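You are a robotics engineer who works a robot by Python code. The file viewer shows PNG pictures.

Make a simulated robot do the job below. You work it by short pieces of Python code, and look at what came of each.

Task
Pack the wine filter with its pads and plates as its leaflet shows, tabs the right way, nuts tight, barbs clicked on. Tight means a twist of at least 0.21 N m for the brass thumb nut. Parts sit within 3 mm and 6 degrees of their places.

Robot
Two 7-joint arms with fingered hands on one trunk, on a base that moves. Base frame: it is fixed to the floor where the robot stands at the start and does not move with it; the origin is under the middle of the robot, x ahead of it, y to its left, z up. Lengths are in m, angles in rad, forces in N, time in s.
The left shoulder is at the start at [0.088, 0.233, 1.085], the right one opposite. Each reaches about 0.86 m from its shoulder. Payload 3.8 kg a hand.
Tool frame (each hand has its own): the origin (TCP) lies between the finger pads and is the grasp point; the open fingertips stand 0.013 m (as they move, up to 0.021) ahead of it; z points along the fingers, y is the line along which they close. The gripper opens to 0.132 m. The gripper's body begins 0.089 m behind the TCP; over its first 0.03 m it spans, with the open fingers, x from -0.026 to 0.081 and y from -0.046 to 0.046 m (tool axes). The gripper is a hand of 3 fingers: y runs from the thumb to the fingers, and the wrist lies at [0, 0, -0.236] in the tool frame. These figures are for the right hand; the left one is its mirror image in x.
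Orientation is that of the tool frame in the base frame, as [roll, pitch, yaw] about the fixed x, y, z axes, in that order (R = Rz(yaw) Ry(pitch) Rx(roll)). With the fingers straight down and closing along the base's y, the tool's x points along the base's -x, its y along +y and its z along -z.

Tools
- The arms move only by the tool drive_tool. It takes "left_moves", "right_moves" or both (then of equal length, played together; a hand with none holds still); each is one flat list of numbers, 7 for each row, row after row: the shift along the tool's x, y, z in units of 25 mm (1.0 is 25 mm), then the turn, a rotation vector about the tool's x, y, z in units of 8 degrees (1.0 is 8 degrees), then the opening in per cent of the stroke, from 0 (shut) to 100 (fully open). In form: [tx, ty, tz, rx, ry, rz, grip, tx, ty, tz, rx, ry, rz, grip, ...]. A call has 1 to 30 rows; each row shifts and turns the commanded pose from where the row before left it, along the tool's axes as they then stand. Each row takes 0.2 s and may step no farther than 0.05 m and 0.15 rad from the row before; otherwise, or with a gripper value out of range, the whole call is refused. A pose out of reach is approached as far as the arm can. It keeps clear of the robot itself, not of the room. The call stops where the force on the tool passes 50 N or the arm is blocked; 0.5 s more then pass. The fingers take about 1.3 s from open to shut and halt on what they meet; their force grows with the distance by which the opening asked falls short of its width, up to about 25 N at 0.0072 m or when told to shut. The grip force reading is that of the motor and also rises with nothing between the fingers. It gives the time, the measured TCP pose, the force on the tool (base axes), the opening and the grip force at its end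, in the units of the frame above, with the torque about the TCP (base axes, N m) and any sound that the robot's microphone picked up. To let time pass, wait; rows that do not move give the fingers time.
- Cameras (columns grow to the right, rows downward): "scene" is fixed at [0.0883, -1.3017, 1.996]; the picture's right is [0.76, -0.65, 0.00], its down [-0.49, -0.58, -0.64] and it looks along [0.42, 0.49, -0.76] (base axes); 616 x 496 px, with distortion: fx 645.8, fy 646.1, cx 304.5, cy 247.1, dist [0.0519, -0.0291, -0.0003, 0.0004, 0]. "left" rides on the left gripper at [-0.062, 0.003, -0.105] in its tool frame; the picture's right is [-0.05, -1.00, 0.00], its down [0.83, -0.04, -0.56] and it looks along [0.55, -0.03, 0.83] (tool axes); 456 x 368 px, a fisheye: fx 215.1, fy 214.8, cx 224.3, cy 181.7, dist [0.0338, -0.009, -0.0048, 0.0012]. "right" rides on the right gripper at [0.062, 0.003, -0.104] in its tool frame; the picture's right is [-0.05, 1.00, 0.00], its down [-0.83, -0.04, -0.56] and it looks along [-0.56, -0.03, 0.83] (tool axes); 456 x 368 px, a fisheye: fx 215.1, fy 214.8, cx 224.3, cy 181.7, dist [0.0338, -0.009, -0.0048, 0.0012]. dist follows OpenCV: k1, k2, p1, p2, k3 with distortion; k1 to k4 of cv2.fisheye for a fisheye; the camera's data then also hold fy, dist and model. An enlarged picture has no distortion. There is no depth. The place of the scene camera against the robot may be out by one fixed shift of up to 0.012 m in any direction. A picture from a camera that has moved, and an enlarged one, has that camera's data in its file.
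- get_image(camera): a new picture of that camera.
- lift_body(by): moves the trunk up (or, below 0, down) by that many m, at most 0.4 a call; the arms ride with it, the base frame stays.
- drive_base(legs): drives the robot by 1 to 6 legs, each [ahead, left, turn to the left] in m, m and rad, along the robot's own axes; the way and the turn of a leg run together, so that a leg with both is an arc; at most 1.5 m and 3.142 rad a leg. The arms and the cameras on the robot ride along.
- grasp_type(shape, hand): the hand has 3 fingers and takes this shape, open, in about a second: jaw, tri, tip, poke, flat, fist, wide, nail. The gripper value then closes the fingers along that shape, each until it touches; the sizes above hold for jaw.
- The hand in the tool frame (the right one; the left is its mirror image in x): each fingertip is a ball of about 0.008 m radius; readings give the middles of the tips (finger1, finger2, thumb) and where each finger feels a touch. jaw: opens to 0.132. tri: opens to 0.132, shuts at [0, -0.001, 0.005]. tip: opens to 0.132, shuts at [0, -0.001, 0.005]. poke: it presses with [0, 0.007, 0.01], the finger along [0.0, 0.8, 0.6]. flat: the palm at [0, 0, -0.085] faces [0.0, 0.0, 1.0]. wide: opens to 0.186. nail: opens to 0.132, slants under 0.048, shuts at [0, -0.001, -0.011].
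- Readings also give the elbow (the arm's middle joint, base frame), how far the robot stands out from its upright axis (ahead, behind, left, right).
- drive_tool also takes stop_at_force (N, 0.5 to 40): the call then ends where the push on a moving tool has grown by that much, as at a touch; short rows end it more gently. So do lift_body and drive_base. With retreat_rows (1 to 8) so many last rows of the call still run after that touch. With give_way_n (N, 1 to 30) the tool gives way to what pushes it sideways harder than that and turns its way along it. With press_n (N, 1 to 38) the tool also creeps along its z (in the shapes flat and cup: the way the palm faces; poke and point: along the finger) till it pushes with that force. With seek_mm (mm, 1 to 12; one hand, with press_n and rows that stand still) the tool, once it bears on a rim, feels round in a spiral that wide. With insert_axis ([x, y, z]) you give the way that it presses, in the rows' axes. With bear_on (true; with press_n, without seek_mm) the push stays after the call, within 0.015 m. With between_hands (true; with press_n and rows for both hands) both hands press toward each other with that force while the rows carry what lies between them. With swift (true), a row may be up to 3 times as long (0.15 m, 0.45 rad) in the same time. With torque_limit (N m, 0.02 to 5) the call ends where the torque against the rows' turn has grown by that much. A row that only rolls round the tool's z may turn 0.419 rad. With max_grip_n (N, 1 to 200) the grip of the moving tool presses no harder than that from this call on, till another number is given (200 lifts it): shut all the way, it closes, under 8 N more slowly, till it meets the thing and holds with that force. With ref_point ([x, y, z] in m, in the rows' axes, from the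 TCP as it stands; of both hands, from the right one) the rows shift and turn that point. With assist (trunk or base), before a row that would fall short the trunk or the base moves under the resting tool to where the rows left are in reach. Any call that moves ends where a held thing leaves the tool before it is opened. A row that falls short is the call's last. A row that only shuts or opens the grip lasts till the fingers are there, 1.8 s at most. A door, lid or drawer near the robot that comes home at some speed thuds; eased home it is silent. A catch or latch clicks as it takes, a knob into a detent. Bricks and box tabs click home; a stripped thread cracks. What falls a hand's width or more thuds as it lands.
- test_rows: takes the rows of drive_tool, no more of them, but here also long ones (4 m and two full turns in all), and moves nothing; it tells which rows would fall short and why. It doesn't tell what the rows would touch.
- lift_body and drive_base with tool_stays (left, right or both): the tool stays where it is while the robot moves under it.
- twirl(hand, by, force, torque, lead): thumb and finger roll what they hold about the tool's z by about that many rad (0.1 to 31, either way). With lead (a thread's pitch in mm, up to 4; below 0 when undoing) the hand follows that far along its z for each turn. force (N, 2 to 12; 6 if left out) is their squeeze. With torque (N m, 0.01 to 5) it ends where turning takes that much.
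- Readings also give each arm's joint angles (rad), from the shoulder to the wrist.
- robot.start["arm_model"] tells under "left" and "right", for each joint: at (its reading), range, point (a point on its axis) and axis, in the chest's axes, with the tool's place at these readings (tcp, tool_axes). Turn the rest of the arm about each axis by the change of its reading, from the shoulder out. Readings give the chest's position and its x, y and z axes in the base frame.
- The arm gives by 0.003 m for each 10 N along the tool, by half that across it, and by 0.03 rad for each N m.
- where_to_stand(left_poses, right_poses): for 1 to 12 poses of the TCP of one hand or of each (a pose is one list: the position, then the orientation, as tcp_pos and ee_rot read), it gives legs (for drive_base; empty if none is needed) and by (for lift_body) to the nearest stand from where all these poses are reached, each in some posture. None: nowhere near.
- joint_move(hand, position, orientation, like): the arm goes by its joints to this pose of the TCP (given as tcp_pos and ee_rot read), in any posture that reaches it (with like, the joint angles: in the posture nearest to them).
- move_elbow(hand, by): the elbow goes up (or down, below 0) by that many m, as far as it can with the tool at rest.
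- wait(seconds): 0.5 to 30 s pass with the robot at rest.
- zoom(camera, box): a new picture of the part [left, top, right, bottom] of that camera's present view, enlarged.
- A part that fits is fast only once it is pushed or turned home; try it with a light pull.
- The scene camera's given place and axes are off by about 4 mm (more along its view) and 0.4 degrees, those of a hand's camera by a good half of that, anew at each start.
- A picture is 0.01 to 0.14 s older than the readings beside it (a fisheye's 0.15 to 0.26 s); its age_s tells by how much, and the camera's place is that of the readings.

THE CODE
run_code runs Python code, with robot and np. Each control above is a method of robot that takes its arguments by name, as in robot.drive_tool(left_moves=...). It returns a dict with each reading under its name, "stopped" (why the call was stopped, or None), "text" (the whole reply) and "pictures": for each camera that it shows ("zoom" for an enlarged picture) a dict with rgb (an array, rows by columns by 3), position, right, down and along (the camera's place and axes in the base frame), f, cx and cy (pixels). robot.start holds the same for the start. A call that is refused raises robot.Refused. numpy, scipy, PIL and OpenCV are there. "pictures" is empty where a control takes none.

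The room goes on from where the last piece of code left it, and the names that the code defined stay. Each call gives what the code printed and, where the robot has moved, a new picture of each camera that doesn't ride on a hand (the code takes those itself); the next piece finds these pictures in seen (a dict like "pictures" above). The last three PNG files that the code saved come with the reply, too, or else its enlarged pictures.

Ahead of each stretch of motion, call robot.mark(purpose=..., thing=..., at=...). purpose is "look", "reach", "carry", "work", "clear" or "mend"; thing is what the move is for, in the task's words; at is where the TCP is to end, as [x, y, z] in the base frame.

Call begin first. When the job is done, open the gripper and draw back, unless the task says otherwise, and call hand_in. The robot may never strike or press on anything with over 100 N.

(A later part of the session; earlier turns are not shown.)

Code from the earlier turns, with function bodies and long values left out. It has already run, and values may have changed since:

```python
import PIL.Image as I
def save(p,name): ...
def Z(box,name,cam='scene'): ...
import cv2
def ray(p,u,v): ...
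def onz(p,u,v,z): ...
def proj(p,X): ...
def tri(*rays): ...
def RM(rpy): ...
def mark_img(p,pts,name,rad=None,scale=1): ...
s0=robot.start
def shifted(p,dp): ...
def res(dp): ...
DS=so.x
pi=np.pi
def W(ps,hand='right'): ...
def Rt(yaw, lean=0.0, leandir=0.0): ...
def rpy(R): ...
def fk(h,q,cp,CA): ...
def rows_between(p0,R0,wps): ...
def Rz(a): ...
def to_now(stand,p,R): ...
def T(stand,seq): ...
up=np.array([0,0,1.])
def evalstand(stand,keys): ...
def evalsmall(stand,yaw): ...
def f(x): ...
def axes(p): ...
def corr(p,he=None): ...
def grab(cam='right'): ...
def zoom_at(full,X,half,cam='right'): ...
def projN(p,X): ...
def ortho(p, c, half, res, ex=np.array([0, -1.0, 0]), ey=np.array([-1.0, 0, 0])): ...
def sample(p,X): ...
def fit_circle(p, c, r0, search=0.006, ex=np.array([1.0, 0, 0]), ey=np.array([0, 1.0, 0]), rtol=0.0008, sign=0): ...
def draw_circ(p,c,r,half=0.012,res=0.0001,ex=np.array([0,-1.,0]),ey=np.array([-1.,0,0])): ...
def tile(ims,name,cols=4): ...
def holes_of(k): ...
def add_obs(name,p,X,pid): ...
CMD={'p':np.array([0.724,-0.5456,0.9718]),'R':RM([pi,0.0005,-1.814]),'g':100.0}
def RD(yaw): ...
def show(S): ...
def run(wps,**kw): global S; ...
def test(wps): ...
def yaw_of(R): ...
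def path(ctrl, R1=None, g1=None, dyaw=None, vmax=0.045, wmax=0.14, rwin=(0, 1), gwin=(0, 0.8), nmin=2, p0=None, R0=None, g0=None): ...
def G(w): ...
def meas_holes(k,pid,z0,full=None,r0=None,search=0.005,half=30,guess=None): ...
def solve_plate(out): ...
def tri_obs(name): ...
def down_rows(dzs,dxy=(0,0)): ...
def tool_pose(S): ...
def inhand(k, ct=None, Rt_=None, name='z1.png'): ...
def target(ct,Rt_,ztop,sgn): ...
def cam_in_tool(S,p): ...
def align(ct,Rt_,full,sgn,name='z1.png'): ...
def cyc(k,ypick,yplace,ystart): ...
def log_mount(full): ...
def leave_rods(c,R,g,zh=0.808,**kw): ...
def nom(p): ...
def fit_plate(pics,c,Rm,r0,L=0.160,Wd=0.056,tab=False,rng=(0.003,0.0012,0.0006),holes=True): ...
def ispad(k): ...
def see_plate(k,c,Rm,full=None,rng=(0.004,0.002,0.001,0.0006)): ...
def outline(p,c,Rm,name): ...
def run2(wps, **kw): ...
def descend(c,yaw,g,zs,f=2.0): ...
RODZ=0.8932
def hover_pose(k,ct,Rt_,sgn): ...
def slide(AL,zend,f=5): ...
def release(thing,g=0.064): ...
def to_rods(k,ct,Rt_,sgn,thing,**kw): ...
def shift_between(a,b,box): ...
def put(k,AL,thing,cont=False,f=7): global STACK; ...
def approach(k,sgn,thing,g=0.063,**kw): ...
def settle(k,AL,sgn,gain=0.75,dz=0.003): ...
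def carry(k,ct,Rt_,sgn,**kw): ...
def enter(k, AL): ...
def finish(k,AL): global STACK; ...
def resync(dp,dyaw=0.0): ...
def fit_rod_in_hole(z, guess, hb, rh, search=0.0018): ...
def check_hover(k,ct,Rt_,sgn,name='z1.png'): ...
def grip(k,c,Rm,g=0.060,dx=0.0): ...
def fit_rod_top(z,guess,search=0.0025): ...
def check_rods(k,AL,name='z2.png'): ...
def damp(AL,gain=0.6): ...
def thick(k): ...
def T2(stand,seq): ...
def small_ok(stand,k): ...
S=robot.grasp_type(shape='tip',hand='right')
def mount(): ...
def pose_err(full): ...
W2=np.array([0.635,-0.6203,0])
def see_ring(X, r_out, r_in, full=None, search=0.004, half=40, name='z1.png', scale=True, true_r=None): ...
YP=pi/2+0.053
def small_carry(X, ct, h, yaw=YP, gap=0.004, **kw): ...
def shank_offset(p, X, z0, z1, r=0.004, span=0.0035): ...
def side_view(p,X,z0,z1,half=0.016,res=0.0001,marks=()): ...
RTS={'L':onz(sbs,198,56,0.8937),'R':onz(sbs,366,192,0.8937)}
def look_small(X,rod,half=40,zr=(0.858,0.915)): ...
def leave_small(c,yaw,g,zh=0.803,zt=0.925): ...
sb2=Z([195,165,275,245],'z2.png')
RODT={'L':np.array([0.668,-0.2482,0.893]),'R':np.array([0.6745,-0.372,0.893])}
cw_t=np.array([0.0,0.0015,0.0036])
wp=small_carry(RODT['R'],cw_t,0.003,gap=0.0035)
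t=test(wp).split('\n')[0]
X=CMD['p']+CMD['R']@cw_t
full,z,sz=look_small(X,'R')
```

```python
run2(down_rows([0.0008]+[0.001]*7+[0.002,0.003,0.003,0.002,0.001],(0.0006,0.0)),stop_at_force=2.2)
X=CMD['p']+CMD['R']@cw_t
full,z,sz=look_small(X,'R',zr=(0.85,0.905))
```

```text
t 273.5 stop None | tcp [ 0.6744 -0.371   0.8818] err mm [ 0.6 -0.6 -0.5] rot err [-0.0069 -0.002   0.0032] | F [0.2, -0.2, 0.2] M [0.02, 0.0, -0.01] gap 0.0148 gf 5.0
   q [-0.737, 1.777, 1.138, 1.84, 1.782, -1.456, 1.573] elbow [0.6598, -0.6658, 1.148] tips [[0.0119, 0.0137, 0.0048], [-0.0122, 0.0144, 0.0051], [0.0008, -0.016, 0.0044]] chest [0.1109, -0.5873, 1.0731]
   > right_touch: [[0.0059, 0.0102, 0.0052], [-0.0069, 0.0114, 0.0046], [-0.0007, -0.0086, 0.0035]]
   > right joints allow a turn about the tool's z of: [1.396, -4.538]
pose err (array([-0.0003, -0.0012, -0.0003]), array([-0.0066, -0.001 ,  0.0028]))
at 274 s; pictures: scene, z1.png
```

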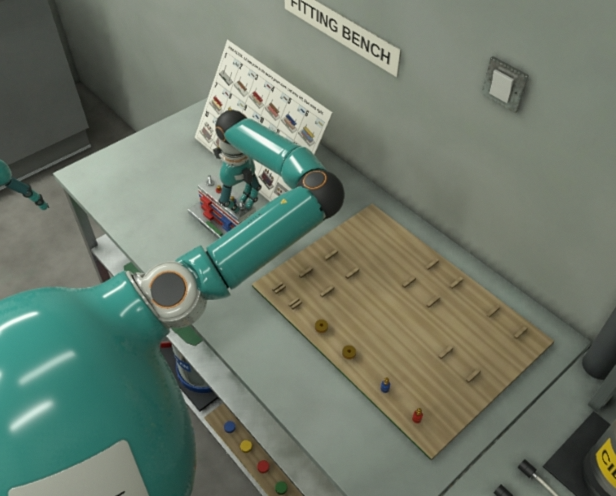

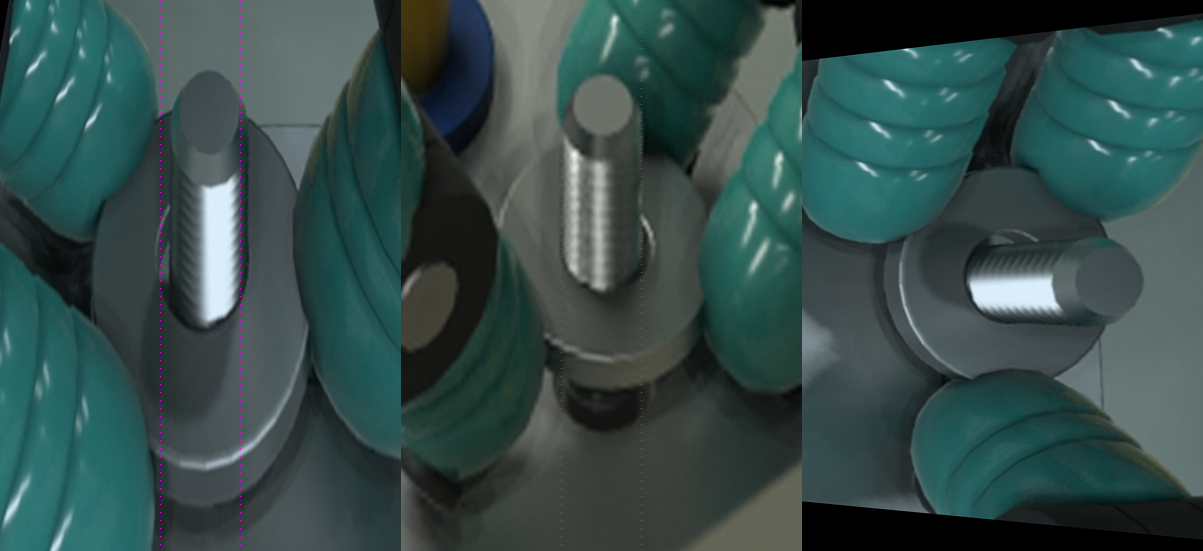

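```python
release('second washer',0.034)
N1=np.array([0.6367,-0.7121,0]); N2=np.array([0.6381,-0.8016,0])
wp=leave_small(N1+[-0.001,0,0],YP,0.040,zh=0.806); t=test(wp).split('\n')[0]; assert 'every' in t,t
robot.mark(purpose='reach',thing='first brass thumb nut',at=[0.636,-0.712,0.784])
run(wp)
full=grab(); print(pose_err(full))
ci,cs,z=see_ring(N1+up*0.782,0.0148,0.0043,full,half=50,true_r=0.0148); save(z,'z3.png')
sb2=Z([195,165,275,245],'z2.png')
```

```text
t 274.7 stop None | tcp [ 0.6745 -0.3709  0.8819] err mm [ 0.7 -0.5 -0.4] rot err [-0.004  -0.0008  0.0022] | F [-0.7, 0.5, 0.6] M [0.02, 0.0, -0.02] gap 0.0333 gf 0.0
   q [-0.737, 1.777, 1.138, 1.84, 1.782, -1.456, 1.573] elbow [0.6642, -0.6687, 1.1467] tips [[0.0114, 0.0253, 0.0046], [-0.0118, 0.0254, 0.006], [0.0003, -0.0264, 0.0034]] chest [0.1109, -0.5873, 1.0731]
   > right_mean force: [-0.01, -0.09, -0.02]
   > right joints allow a turn about the tool's z of: [1.396, -4.538]
t 277.6 stop None | tcp [ 0.6345 -0.7138  0.806 ] err mm [-1.2 -1.7  0. ] rot err [-0.004  -0.0008  0.0022] | F [0.0, 0.9, 0.0] M [-0.04, 0.01, -0.01] gap 0.039 gf 0.0
   q [-0.845, 0.559, 1.194, 2.334, 1.419, -1.644, 0.922] elbow [0.4463, -0.9425, 1.0281] tips [[0.0125, 0.0279, 0.0046], [-0.0122, 0.0279, 0.0062], [-0.0005, -0.0285, 0.0038]] chest [0.1109, -0.5874, 1.0735]
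   > right joints allow a turn about the tool's z of: [2.094, -3.84]
(array([-0.0016, -0.0013,  0.0004]), array([-0.0051, -0.0005,  0.0016]))
bore [ 0.6397 -0.7117  0.782 ] 4.46 0.77 rim [ 0.6396 -0.7117  0.782 ] 15.29 0.97 | by size [ 0.6396 -0.7097  0.7861] | in tool mm: at given height [ 0.15  4.06 24.  ] by size [ 2.22  4.   19.88]
at 278 s; pictures: scene, z1.png, z3.png, z2.png
```

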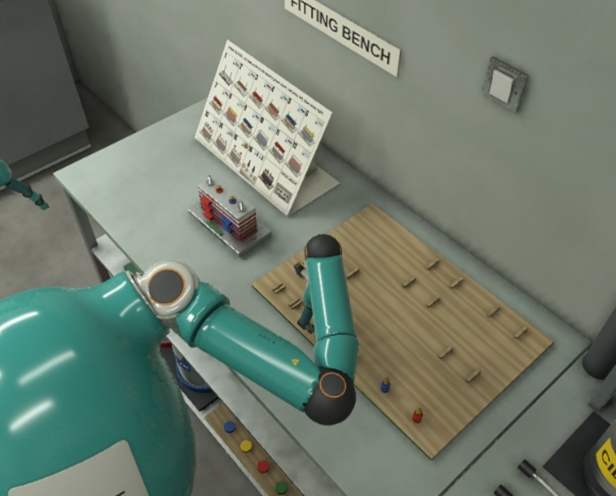

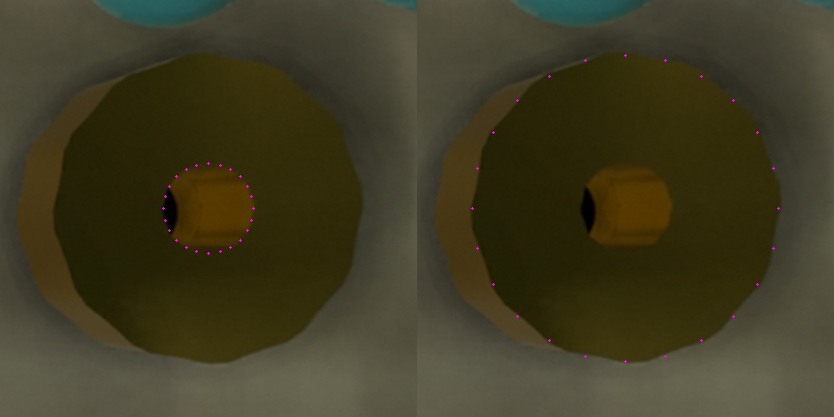

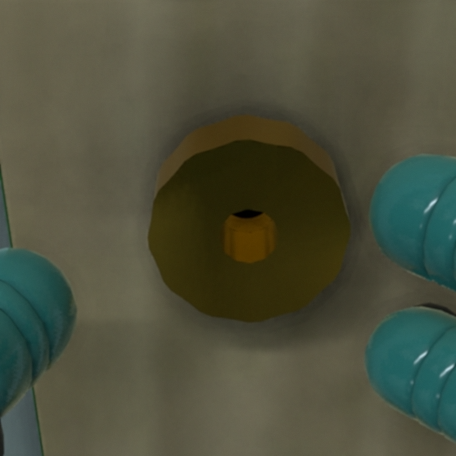

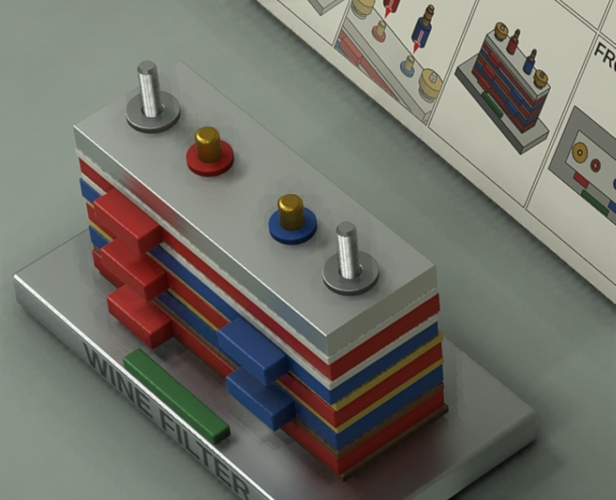

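```python
descend([0.6380,-0.7106],YP,G(0.040),[0.798,0.791,0.787,0.7855],f=2.5)
full=grab(); print(pose_err(full))
ci,cs,z=see_ring(np.array([0.6396,-0.7106,0.7843]),0.0148,0.0044,full,half=55,true_r=0.015,name='z2.png')
assert np.linalg.norm((CMD['R'].T@(ci-CMD['p']))[:2]-[0,0.0015])<0.0035
run([(CMD['p'],CMD['R'],0.0)],max_grip_n=8)
full=grab()
ci,cs,z=see_ring(ci,0.0148,0.0044,full,half=55,true_r=0.015); save(z,'z3.png')
```

```text
t 279.0 stop None | tcp [ 0.6389 -0.7118  0.7862] err mm [ 0.9 -1.2  0.7] rot err [-0.004  -0.0008  0.0022] | F [-0.2, 0.7, 0.5] M [-0.01, 0.0, 0.03] gap 0.039 gf 0.0
   q [-0.819, 0.557, 1.133, 2.311, 1.363, -1.618, 0.911] elbow [0.4458, -0.9395, 1.018] tips [[0.0125, 0.0279, 0.0046], [-0.0122, 0.0279, 0.0062], [-0.0005, -0.0285, 0.0038]] chest [0.1109, -0.5874, 1.0735]
   > right joints allow a turn about the tool's z of: [2.094, -3.84]
(array([ 0.0003, -0.0015,  0.0013]), array([-0.0048, -0.0002,  0.0025]))
bore [ 0.638  -0.7094  0.7843] 4.34 0.97 rim [ 0.638  -0.7094  0.7843] 14.78 0.91 | by size [ 0.638  -0.7103  0.7827] | in tool mm: at given height [1.19 0.07 1.2 ] by size [0.25 0.04 2.77]
t 280.5 stop None | tcp [ 0.6388 -0.7118  0.7863] err mm [ 0.8 -1.2  0.8] rot err [-0.004  -0.0008  0.0022] | F [0.8, 0.3, -0.8] M [0.0, 0.01, 0.0] gap 0.0217 gf 7.7
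   q [-0.819, 0.557, 1.133, 2.311, 1.363, -1.618, 0.911] elbow [0.4474, -0.9396, 1.0172] tips [[0.0122, 0.0184, 0.0063], [-0.0124, 0.0178, 0.0047], [0.0006, -0.02, 0.0045]] chest [0.1109, -0.5874, 1.0735]
   > right_mean force: [-0.08, 0.14, 0.09]
   > right_touch: [[0.0087, 0.0148, 0.0059], [-0.0073, 0.0131, 0.0043], [0.0008, -0.0139, 0.0041]]
   > right joints allow a turn about the tool's z of: [2.094, -3.84]
bore [ 0.639  -0.7092  0.7843] 4.36 0.86 rim [ 0.639  -0.7091  0.7843] 14.84 0.66 | by size [ 0.639  -0.7099  0.7832] | in tool mm: at given height [1.38 1.1  1.2 ] by size [0.69 1.08 2.35]
at 281 s; pictures: scene, z2.png, z1.png, z3.png
```

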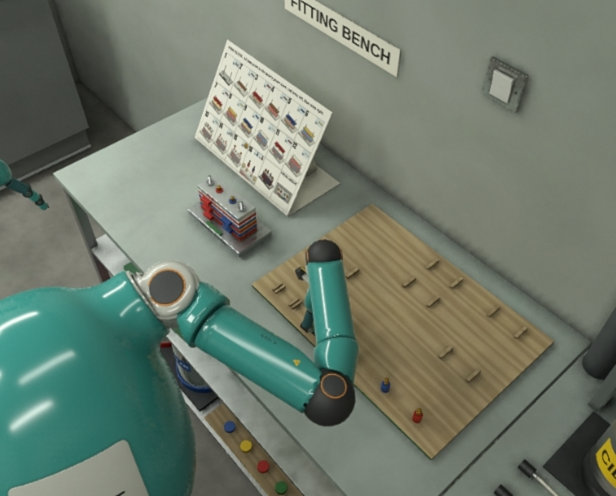

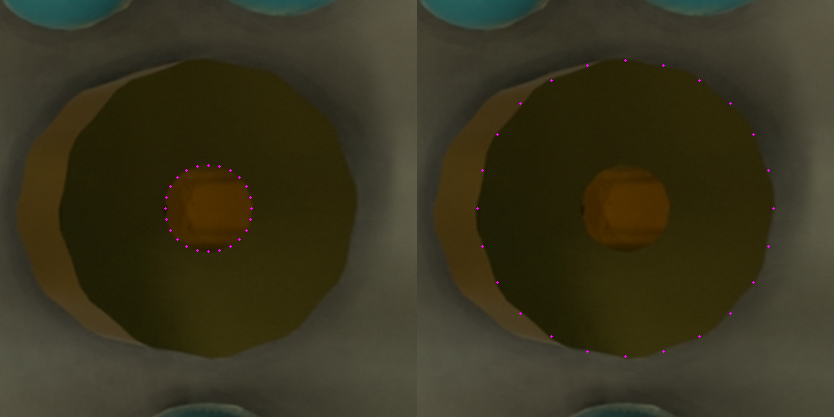

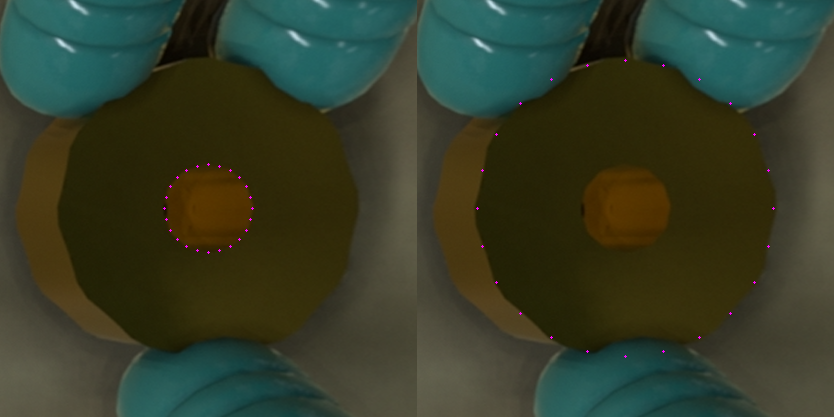

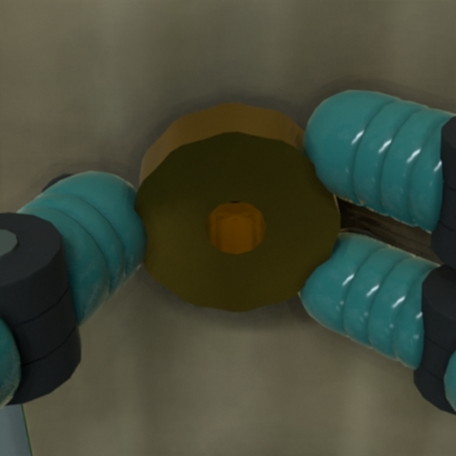

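```python
cn_t=np.array([0.0007,0.0012,0.0018])
RODT={'L':np.array([0.668,-0.2478,0.893]),'R':np.array([0.6745,-0.3714,0.893])}
wp=small_carry(RODT['L'],cn_t,0.016,gap=0.004)
t=test(wp).split('\n')[0]; assert 'every' in t; print(np.array([w[0] for w in wp]))
robot.mark(purpose='carry',thing='first brass thumb nut',at=[0.667,-0.248,0.909])
run(wp)
X=CMD['p']+CMD['R']@cn_t
full,z,sz=look_small(X,'L',half=52,zr=(0.845,0.935))
ci,cs,z_=see_ring(X,0.0148,0.0044,full,half=55,true_r=0.015,name='z2.png')
```

```text
[[ 0.638  -0.7106  0.8028]
 [ 0.6391 -0.6971  0.8341]
 [ 0.6416 -0.6662  0.8638]
 [ 0.6447 -0.6281  0.884 ]
 [ 0.6479 -0.5878  0.8992]
 [ 0.651  -0.5465  0.9115]
 [ 0.654  -0.5045  0.9214]
 [ 0.6567 -0.4617  0.9272]
 [ 0.6591 -0.4187  0.93  ]
 [ 0.6614 -0.3755  0.9308]
 [ 0.6635 -0.3323  0.9304]
 [ 0.6655 -0.2891  0.9291]
 [ 0.6666 -0.2611  0.9269]
 [ 0.6668 -0.2486  0.9238]
 [ 0.6668 -0.2486  0.9188]
 [ 0.6668 -0.2486  0.9148]]
t 284.2 stop None | tcp [ 0.6657 -0.2504  0.9134] err mm [-1.1 -1.8 -1.4] rot err [-0.008  -0.001   0.0032] | F [-0.1, -0.9, -1.0] M [0.0, 0.02, 0.01] gap 0.0221 gf 8.1
   q [-0.77, 2.171, 1.171, 1.431, 1.941, -1.454, 1.524] elbow [0.6388, -0.5442, 1.1782] tips [[0.0124, 0.0181, 0.0055], [-0.0124, 0.0178, 0.0047], [0.0006, -0.02, 0.0045]] chest [0.1114, -0.5865, 1.0709]
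   > right_touch: [[0.0084, 0.015, 0.0047], [-0.0073, 0.014, 0.0055], [0.0012, -0.0129, 0.0041]]
   > right joints allow a turn about the tool's z of: [1.396, -4.538]
pose err (array([-0.0015, -0.0014, -0.0013]), array([-0.0072, -0.0004,  0.0024]))
bore [ 0.6679 -0.2477  0.913 ] 4.38 0.93 rim [ 0.6679 -0.2477  0.913 ] 14.92 0.64 | by size [ 0.6679 -0.248   0.9125] | in tool mm: at given height [0.84 1.13 1.8 ] by size [0.51 1.13 2.34]
at 284 s; pictures: scene, z1.png, z2.png
```

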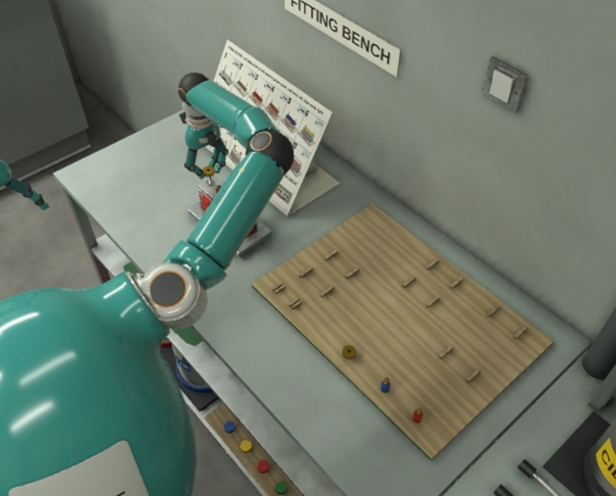

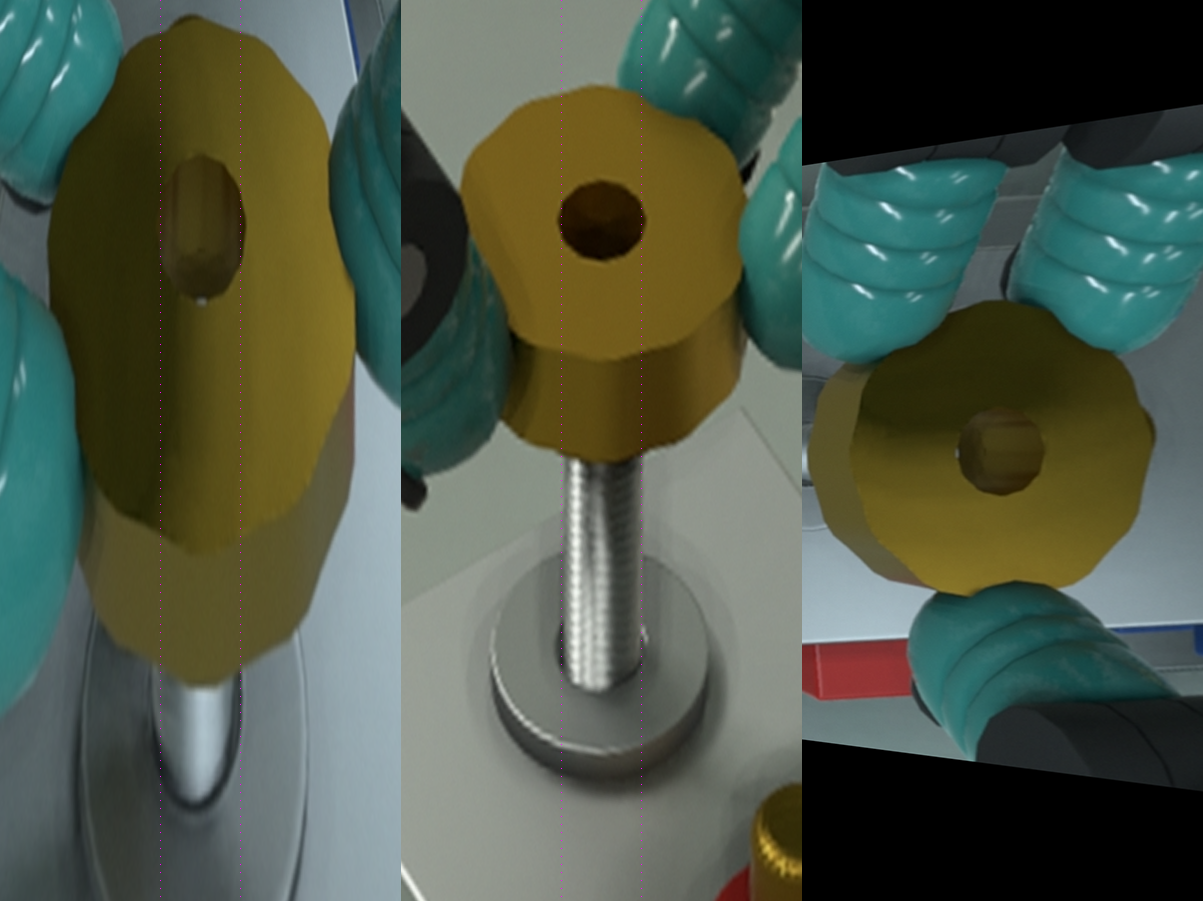

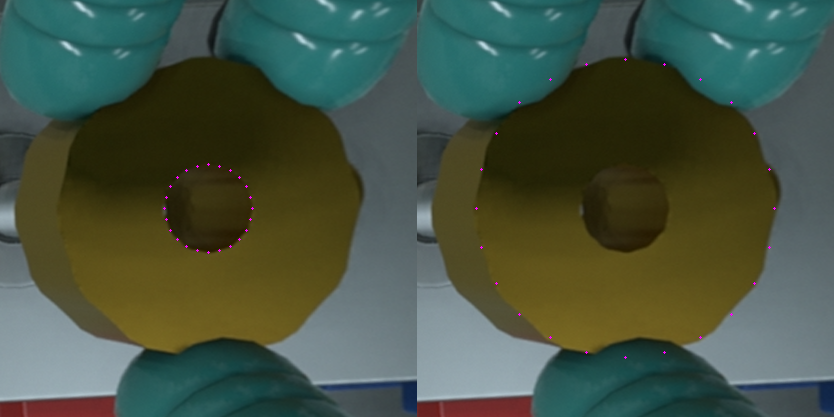

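```python
run2(down_rows([0.0008]*14,(0.0005,0.0005)),stop_at_force=2.2)
X=CMD['p']+CMD['R']@cn_t
full,z,sz=look_small(X,'L',half=52,zr=(0.845,0.935))
```

```text
t 287.3 stop None | tcp [ 0.6677 -0.2486  0.9025] err mm [ 0.4 -0.5 -1.1] rot err [-0.006  -0.0009  0.0022] | F [0.6, -0.9, -0.3] M [0.01, 0.05, -0.03] gap 0.0222 gf 7.8
   q [-0.789, 2.178, 1.157, 1.431, 1.943, -1.421, 1.52] elbow [0.6424, -0.5432, 1.1746] tips [[0.0124, 0.0181, 0.0055], [-0.0124, 0.0178, 0.0047], [0.0006, -0.02, 0.0045]] chest [0.1114, -0.5866, 1.0709]
   > right_touch: [[0.0078, 0.0154, 0.0053], [-0.0076, 0.0139, 0.0048], [0.0012, -0.0136, 0.0045]]
   > right joints allow a turn about the tool's z of: [1.396, -4.538]
pose err (array([-0.0005, -0.0012, -0.0008]), array([-0.0063, -0.0005,  0.0018]))
at 287 s; pictures: scene, z1.png
```

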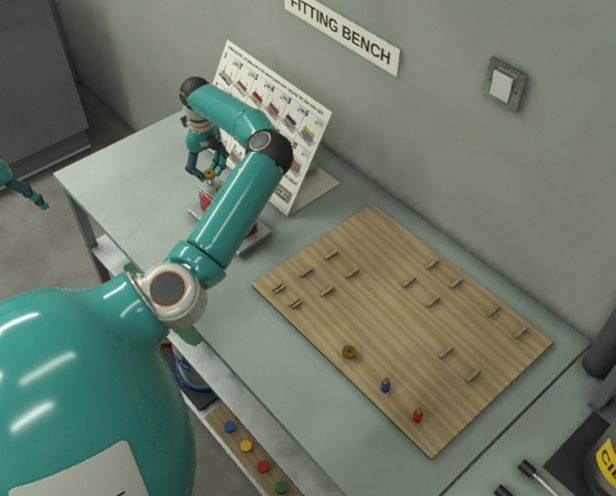

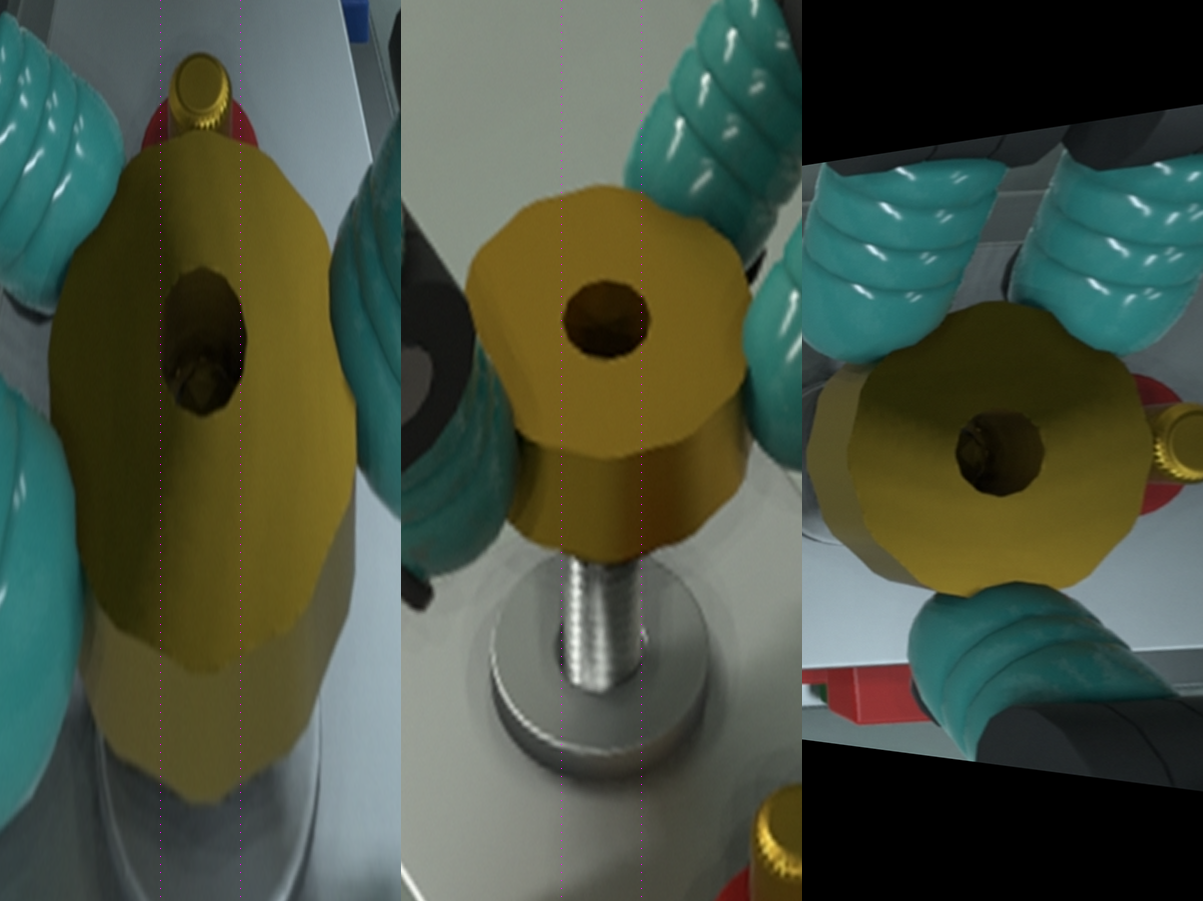

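```python
run2(down_rows([0.0008]*10,(-0.0002,0.0)),stop_at_force=2.2)
X=CMD['p']+CMD['R']@cn_t
full,z,sz=look_small(X,'L',half=52,zr=(0.845,0.925))
```

```text
t 289.7 stop None | tcp [ 0.6683 -0.249   0.8955] err mm [ 1.2 -0.9 -0.1] rot err [-0.006  -0.0009  0.0022] | F [-1.6, 0.0, -0.1] M [-0.02, -0.02, 0.03] gap 0.0216 gf 5.1
   q [-0.799, 2.178, 1.147, 1.436, 1.943, -1.398, 1.52] elbow [0.641, -0.5423, 1.1719] tips [[0.0118, 0.0192, 0.0065], [-0.0124, 0.0178, 0.0047], [0.0006, -0.02, 0.0045]] chest [0.1113, -0.5866, 1.0709]
   > right_touch: [[0.0075, 0.015, 0.0059], [-0.0085, 0.0134, 0.0051], [0.0012, -0.0125, 0.0037]]
   > right joints allow a turn about the tool's z of: [1.396, -4.538]
pose err (array([ 0.0005, -0.0005,  0.0003]), array([-0.0063, -0.0011,  0.0023]))
at 290 s; pictures: scene, z1.png
```

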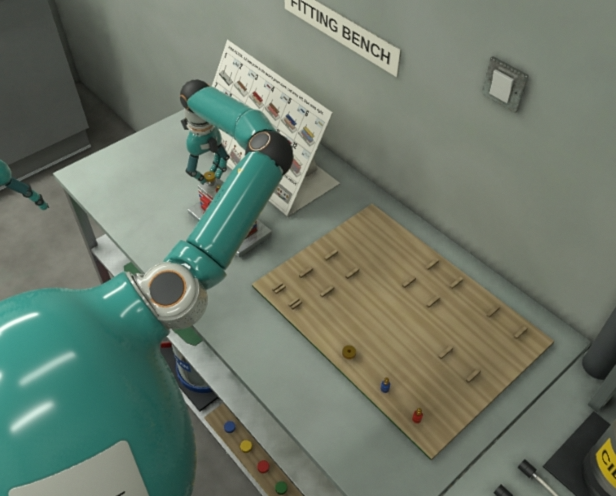

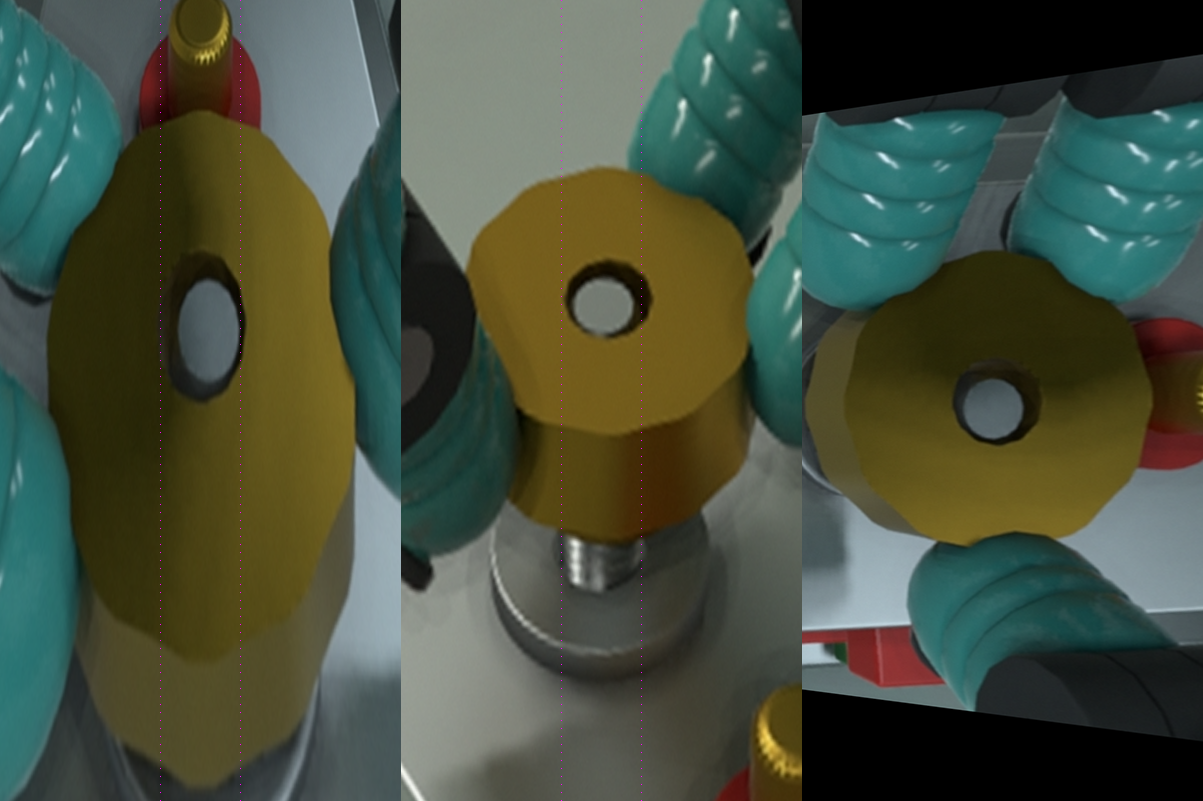

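```python
run2(down_rows([0.0007]*15,(-0.0007,0.0)),stop_at_force=2.5)
X=CMD['p']+CMD['R']@cn_t
full,z,sz=look_small(X,'L',half=52,zr=(0.845,0.915))
```

```text
t 292.3 stop stopped in row 10 (right hand): the force on the tool changed by as much as was asked; the commanded pose now lies on the row's line, as far along as the tool got | tcp [ 0.6666 -0.2493  0.8912] err mm [0. 0. 0.] rot err [0. 0. 0.] | F [0.0, 0.3, 0.9] M [0.04, -0.01, -0.02] gap 0.0216 gf 6.9
   q [-0.805, 2.18, 1.141, 1.443, 1.943, -1.386, 1.524] elbow [0.641, -0.5423, 1.1719] tips [[0.0118, 0.0192, 0.0065], [-0.0124, 0.0178, 0.0047], [0.0006, -0.02, 0.0045]] chest [0.1113, -0.5866, 1.0709]
   > right_touch: [[0.0086, 0.0145, 0.0054], [-0.0081, 0.0139, 0.0055], [0.0015, -0.0129, 0.0039]]
   > right joints allow a turn about the tool's z of: [1.396, -4.538]
   > stopped in row 10 (right hand): the force on the tool changed by as much as was asked; the commanded pose now lies on the row's line, as far along as the tool got
pose err (array([ 0.0002, -0.0014, -0.0004]), array([-0.0054, -0.0002,  0.0023]))
at 292 s; pictures: scene, z1.png
```

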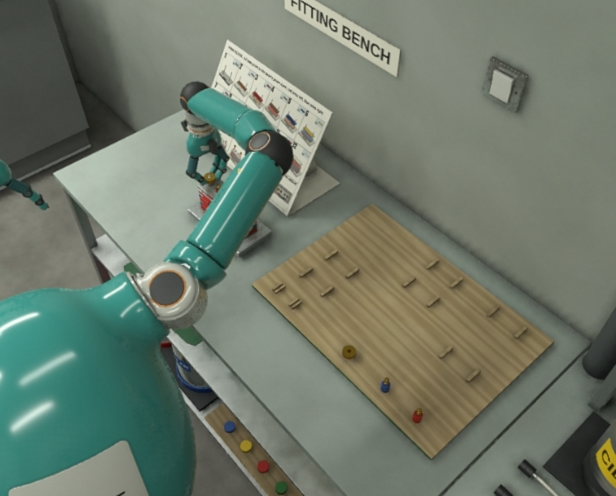

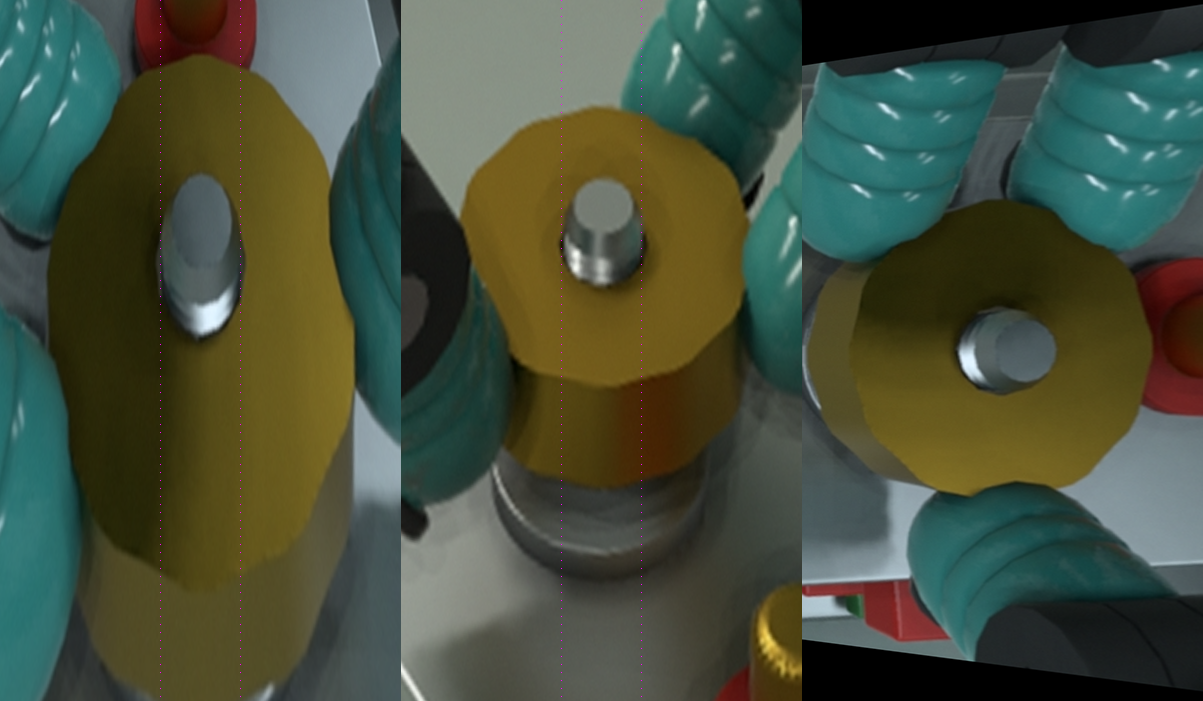

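```python
def nut_state(rod,name='z2.png'):
    # height and angle of the nut from the fixed scene camera
    sz=shifted(zoom_at(shifted(grab('scene'),DS),RTS[rod]-up*0.008,14,'scene'),DS)
    best=None
    X=RTS[rod].copy()
    im=side_view(sz,X,0.86,0.905,half=0.022,res=0.00007)
    I.fromarray(im).save(name); return sz
sz0=nut_state('L','z1.png')
robot.mark(purpose='work',thing='first brass thumb nut',at=[0.667,-0.249,0.886])
S=robot.twirl(hand='right',by=0.55,force=6,torque=0.15,lead=1.25); show(S)
print([k for k in S.keys() if k not in s0])
sz1=nut_state('L')
```

```text
t 298.0 stop None | tcp [ 0.6666 -0.2489  0.8907] err mm [ 0.2 -0.8 -0.5] rot err [-0.0028  0.0012 -0.5458] | F [-0.7, -0.1, 0.0] M [-0.01, -0.01, 0.02] gap 0.0284 gf 0.0
   q [-0.586, 2.215, 0.855, 1.45, 2.039, -1.319, 2.042] elbow [0.6348, -0.5413, 1.188] tips [[0.0116, 0.0234, 0.0064], [-0.0121, 0.0232, 0.0047], [-0.0013, -0.0245, 0.0055]] chest [0.1128, -0.5859, 1.0696]
   > right_mean force: [0.12, 0.55, 0.08]
   > fingers rolled: 0.559
   > strokes: 1
['left_mean force', 'right_mean force', 'stops so far', 'fingers rolled', 'strokes']
at 298 s; pictures: scene, z1.png, z2.png
```

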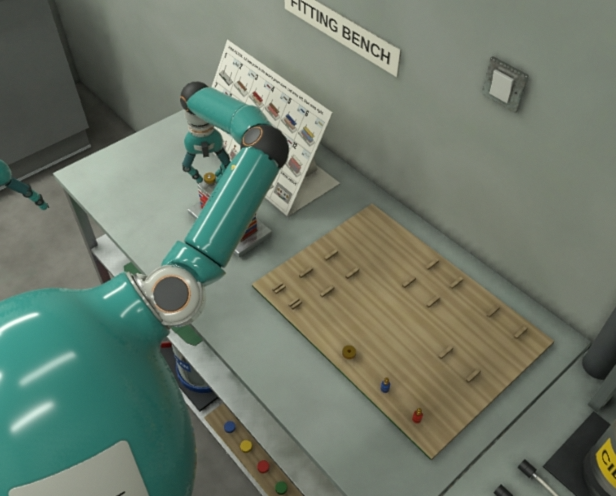

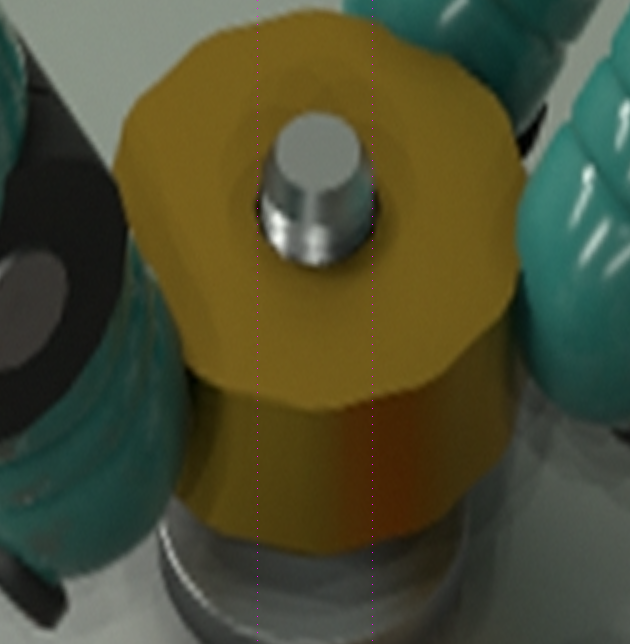

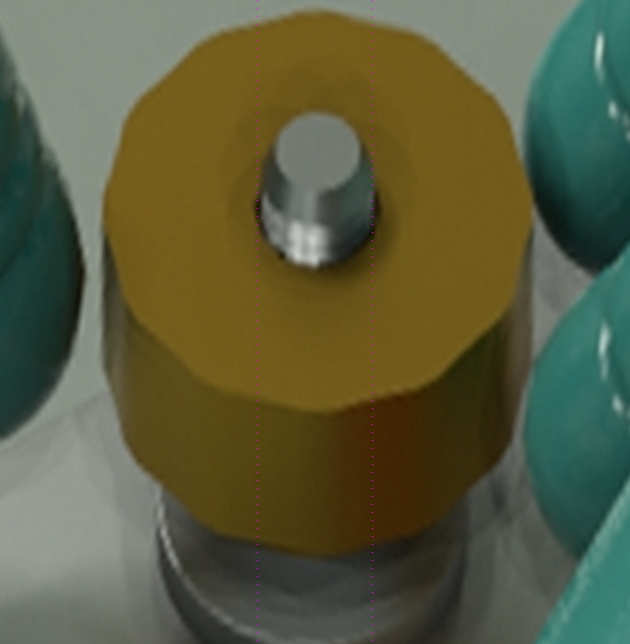

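```python
REF=np.array([0.0004,0.0018,0.0])
CMD['p']=np.array([0.6666,-0.2490,0.8906]); CMD['R']=RD(yaw_of(RM(S['right_ee_rot']))); CMD['g']=G(0.0284)
GO=G(0.033); D8=np.radians(8)
def nut_top(rod,zg):
    # the nut's top height from its outline in the scene camera
    sz=shifted(zoom_at(shifted(grab('scene'),DS),RTS[rod]-up*0.008,14,'scene'),DS)
    im=side_view(sz,RTS[rod],0.862,0.908,half=0.022,res=0.00007).astype(float)
    m=im.shape[1]//2; col=im[:,m-22:m+22].mean(1); gold=(col[:,0]-col[:,2])/(col.sum(1)+1)
    gold=cv2.GaussianBlur(gold[:,None],(1,9),2)[:,0]; on=gold>0.13
    v0=np.argmax(on); v1=len(on)-np.argmax(on[::-1])
    return 0.908-v0*0.00007,0.908-v1*0.00007,im.astype('uint8')
def roll_rows(a,n,g,dz=0.0): return [0,0,dz/n/0.025,0,0,a/n/D8,g]*n
def after_rolls(AX,zc,ok_yaw):
    # bookkeeping: the reference point stays on the rod's axis
    yaw=ok_yaw if S['stopped'] is None else yaw_of(RM(S['right_ee_rot']))
    CMD['R']=RD(yaw); CMD['p']=np.array([AX[0],AX[1],zc])-CMD['R']@REF
def strokes(AX,n,hi,lo,grip=5,lim=0.10,lead=0.00125):
    global S
    rows=[]; y=yaw_of(CMD['R']); zc=CMD['p'][2]
    for i in range(n):
        back=(hi-y+pi)%(2*pi)-pi; k=max(1,int(np.ceil(abs(back)/0.4)))
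        rows+=roll_rows(-back,k,GO)+[0,0,0,0,0,0,0.0]+roll_rows(hi-lo,5,0.0)+[0,0,0,0,0,0,GO]; y=lo
    dz=lead*n*(hi-lo)/(2*pi); rows+=[0,0,dz/0.025,0,0,0,GO]
    S=robot.drive_tool(right_moves=[float(x) for x in rows],ref_point=[float(x) for x in REF],torque_limit=lim,max_grip_n=grip)
    after_rolls(AX,zc-(dz if S['stopped'] is None else 0),lo); CMD['g']=GO; show(S)
AXL=np.array([0.6684,-0.2486])
print(nut_top('L',0)[:2])
run([(np.r_[AXL,0.8903]-CMD['R']@REF,CMD['R'],GO)])
HI,LO=np.radians(158),np.radians(54)
strokes(AXL,2,HI,LO)
a,b,im=nut_top('L',0); print(a,b); I.fromarray(im).save('z1.png')
full=grab(); save(zoom_at(nom(full),np.r_[AXL,0.885],70),'z2.png')
```

```text
(np.float64(0.90422), np.float64(0.8659300000000001))
t 298.6 stop None | tcp [ 0.6666 -0.2488  0.8907] err mm [-0.  -0.7  0.4] rot err [-0.0024  0.0019 -0.    ] | F [-0.1, 0.3, 0.7] M [0.02, -0.03, -0.02] gap 0.033 gf 0.1
   q [-0.586, 2.215, 0.855, 1.45, 2.039, -1.319, 2.042] elbow [0.6348, -0.5413, 1.188] tips [[0.0121, 0.0249, 0.0045], [-0.012, 0.0248, 0.0052], [0.0004, -0.0256, 0.0043]] chest [0.1128, -0.5859, 1.0696]
   > right joints allow a turn about the tool's z of: [1.222, -5.061]
t 306.8 stop None | tcp [ 0.6682 -0.247   0.8902] err mm [1.5 0.9 0.6] rot err [-0.0015  0.0031 -0.0055] | F [0.4, -0.1, -0.4] M [0.04, -0.02, -0.01] gap 0.0304 gf 0.1
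   q [-0.578, 2.227, 0.824, 1.442, 2.056, -1.302, 2.171] elbow [0.6323, -0.5378, 1.1914] tips [[0.0113, 0.0241, 0.0058], [-0.0124, 0.0245, 0.0059], [0.0002, -0.0252, 0.0052]] chest [0.1127, -0.5859, 1.0714]
   > right joints allow a turn about the tool's z of: [0.873, -5.236]
0.9033100000000001 0.86523
at 307 s; pictures: scene, z1.png, z2.png
```

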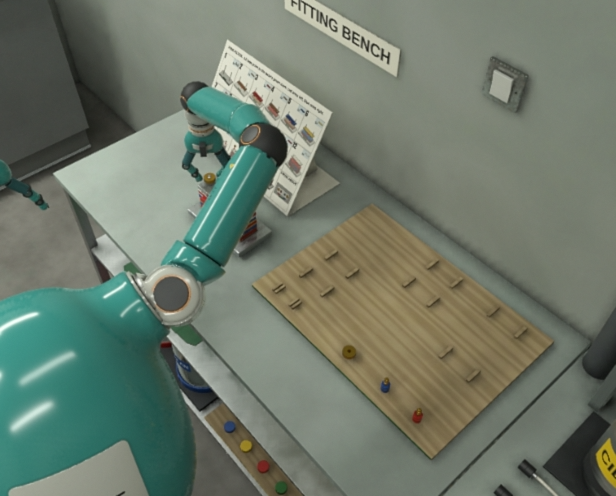

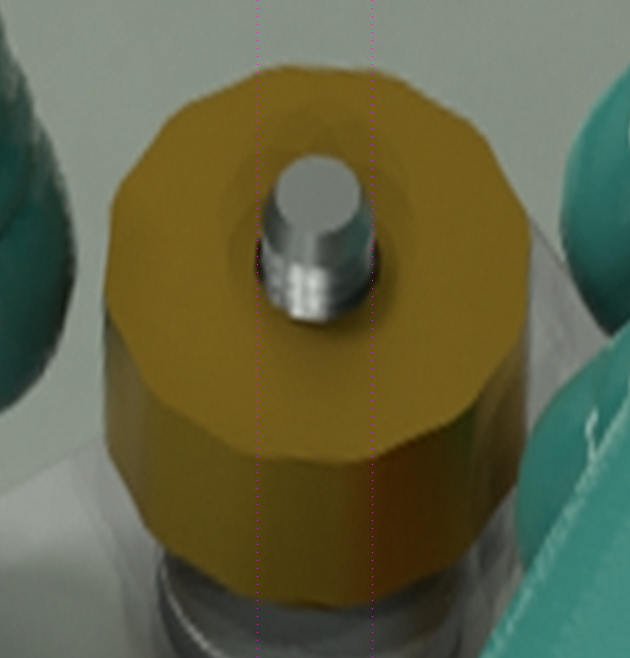

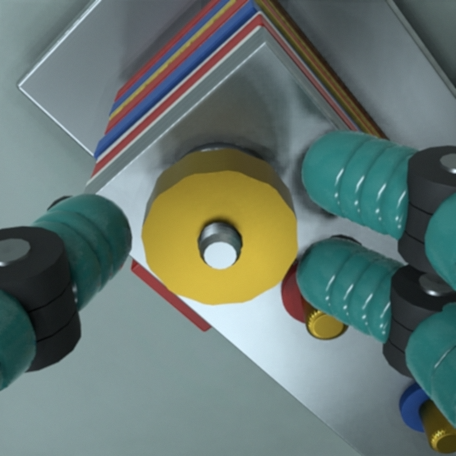

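```python
def rod_in_tool(AX):
    full=nom(grab()); X=np.r_[AX,RODZ]; z=nom(zoom_at(full,X,30))
    cc,r,e,g=fit_circle(z,X,0.00295,0.004,rtol=0.0004)
    t=CMD['R'].T@(cc-CMD['p']); print('rod top in tool mm',np.round(t*1000,2),round(r*1000,2),round(g,2)); return cc,g
def strokes(AX,n,hi,lo,grip=5,lim=0.10,lead=0.00125,shift=(0,0)):
    global S
    rows=[]; y=yaw_of(CMD['R']); zc=CMD['p'][2]
    dz=lead*n*(hi-lo)/(2*pi); t=CMD['R'].T@np.array([shift[0],shift[1],-dz])
    rows+=[*(t/0.025),0,0,0,GO]; AX+=np.array(shift)
    for i in range(n):
        back=(hi-y+pi)%(2*pi)-pi; k=max(1,int(np.ceil(abs(back)/0.4)))
        rows+=roll_rows(-back,k,GO)+[0,0,0,0,0,0,0.0]+roll_rows(hi-lo,5,0.0)+[0,0,0,0,0,0,GO]; y=lo
    S=robot.drive_tool(right_moves=[float(x) for x in rows],ref_point=[float(x) for x in REF],torque_limit=lim,max_grip_n=grip)
    after_rolls(AX,zc-dz,lo); CMD['g']=GO; show(S)
def run_down(rod,AX,hi,lo,calls):
    last=sum(nut_top(rod,0)[:2])/2
    for i in range(calls):
        cc,g=rod_in_tool(AX); sh=(cc[:2]-AX+CMD['R'][:2,1]*0.0008)*0.6
        if g<0.8 or np.linalg.norm(sh)<0.0004 or np.linalg.norm(sh)>0.002: sh=np.zeros(2)
        strokes(AX,2,hi,lo,shift=sh)
        a,b,im=nut_top(rod,0); h=(a+b)/2; print('nut',round(a,5),round(b,5),'sank mm',round((last-h)*1000,2)); I.fromarray(im).save('z1.png')
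        if S['stopped'] or last-h<0.0004: break
        last=h
run_down('L',AXL,HI,LO,3)
full=grab(); save(zoom_at(nom(full),np.r_[AXL,0.885],70),'z2.png')
```

```text
rod top in tool mm [ 0.25  0.48 -3.62] 2.94 1.0
t 314.7 stop None | tcp [ 0.6672 -0.2483  0.889 ] err mm [ 0.5 -0.4  0.1] rot err [-0.0073 -0.0016 -0.0045] | F [-0.6, 0.2, 1.0] M [0.02, 0.03, 0.02] gap 0.031 gf 0.1
   q [-0.604, 2.229, 0.85, 1.442, 2.044, -1.306, 2.178] elbow [0.6332, -0.5366, 1.1904] tips [[0.0124, 0.025, 0.0059], [-0.0123, 0.0241, 0.0065], [-0.0002, -0.0265, 0.0051]] chest [0.1112, -0.5861, 1.0722]
   > right joints allow a turn about the tool's z of: [0.873, -5.236]
nut 0.90275 0.86453 sank mm 0.63
rod top in tool mm [-0.13  0.64 -4.34] 2.98 1.0
t 322.6 stop None | tcp [ 0.6663 -0.2492  0.8876] err mm [-0.4 -1.3 -0.5] rot err [0.0005 0.0041 0.0025] | F [0.5, 1.3, 1.2] M [0.0, 0.0, 0.02] gap 0.0323 gf 0.1
   q [-0.625, 2.217, 0.878, 1.447, 2.033, -1.306, 2.175] elbow [0.6346, -0.5407, 1.1911] tips [[0.0117, 0.0244, 0.007], [-0.0114, 0.0242, 0.0061], [0.0, -0.0263, 0.0051]] chest [0.1112, -0.5862, 1.0726]
   > right joints allow a turn about the tool's z of: [0.873, -5.236]
nut 0.90205 0.8639 sank mm 0.66
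rod top in tool mm [ 0.75  0.59 -5.07] 2.97 1.0
t 331.0 stop None | tcp [ 0.6659 -0.2487  0.8871] err mm [-0.8 -0.8 -0.3] rot err [-0.0044  0.0025 -0.0015] | F [0.7, -0.6, -1.0] M [-0.01, 0.02, 0.01] gap 0.0334 gf 0.0
   q [-0.559, 2.227, 0.805, 1.449, 2.061, -1.299, 2.169] elbow [0.6331, -0.5365, 1.1898] tips [[0.0117, 0.0244, 0.007], [-0.0122, 0.0252, 0.0055], [0.0, -0.0263, 0.0051]] chest [0.1128, -0.5862, 1.068]
   > right joints allow a turn about the tool's z of: [0.873, -5.236]
nut 0.90121 0.86313 sank mm 0.8
at 331 s; pictures: scene, z1.png, z2.png
```

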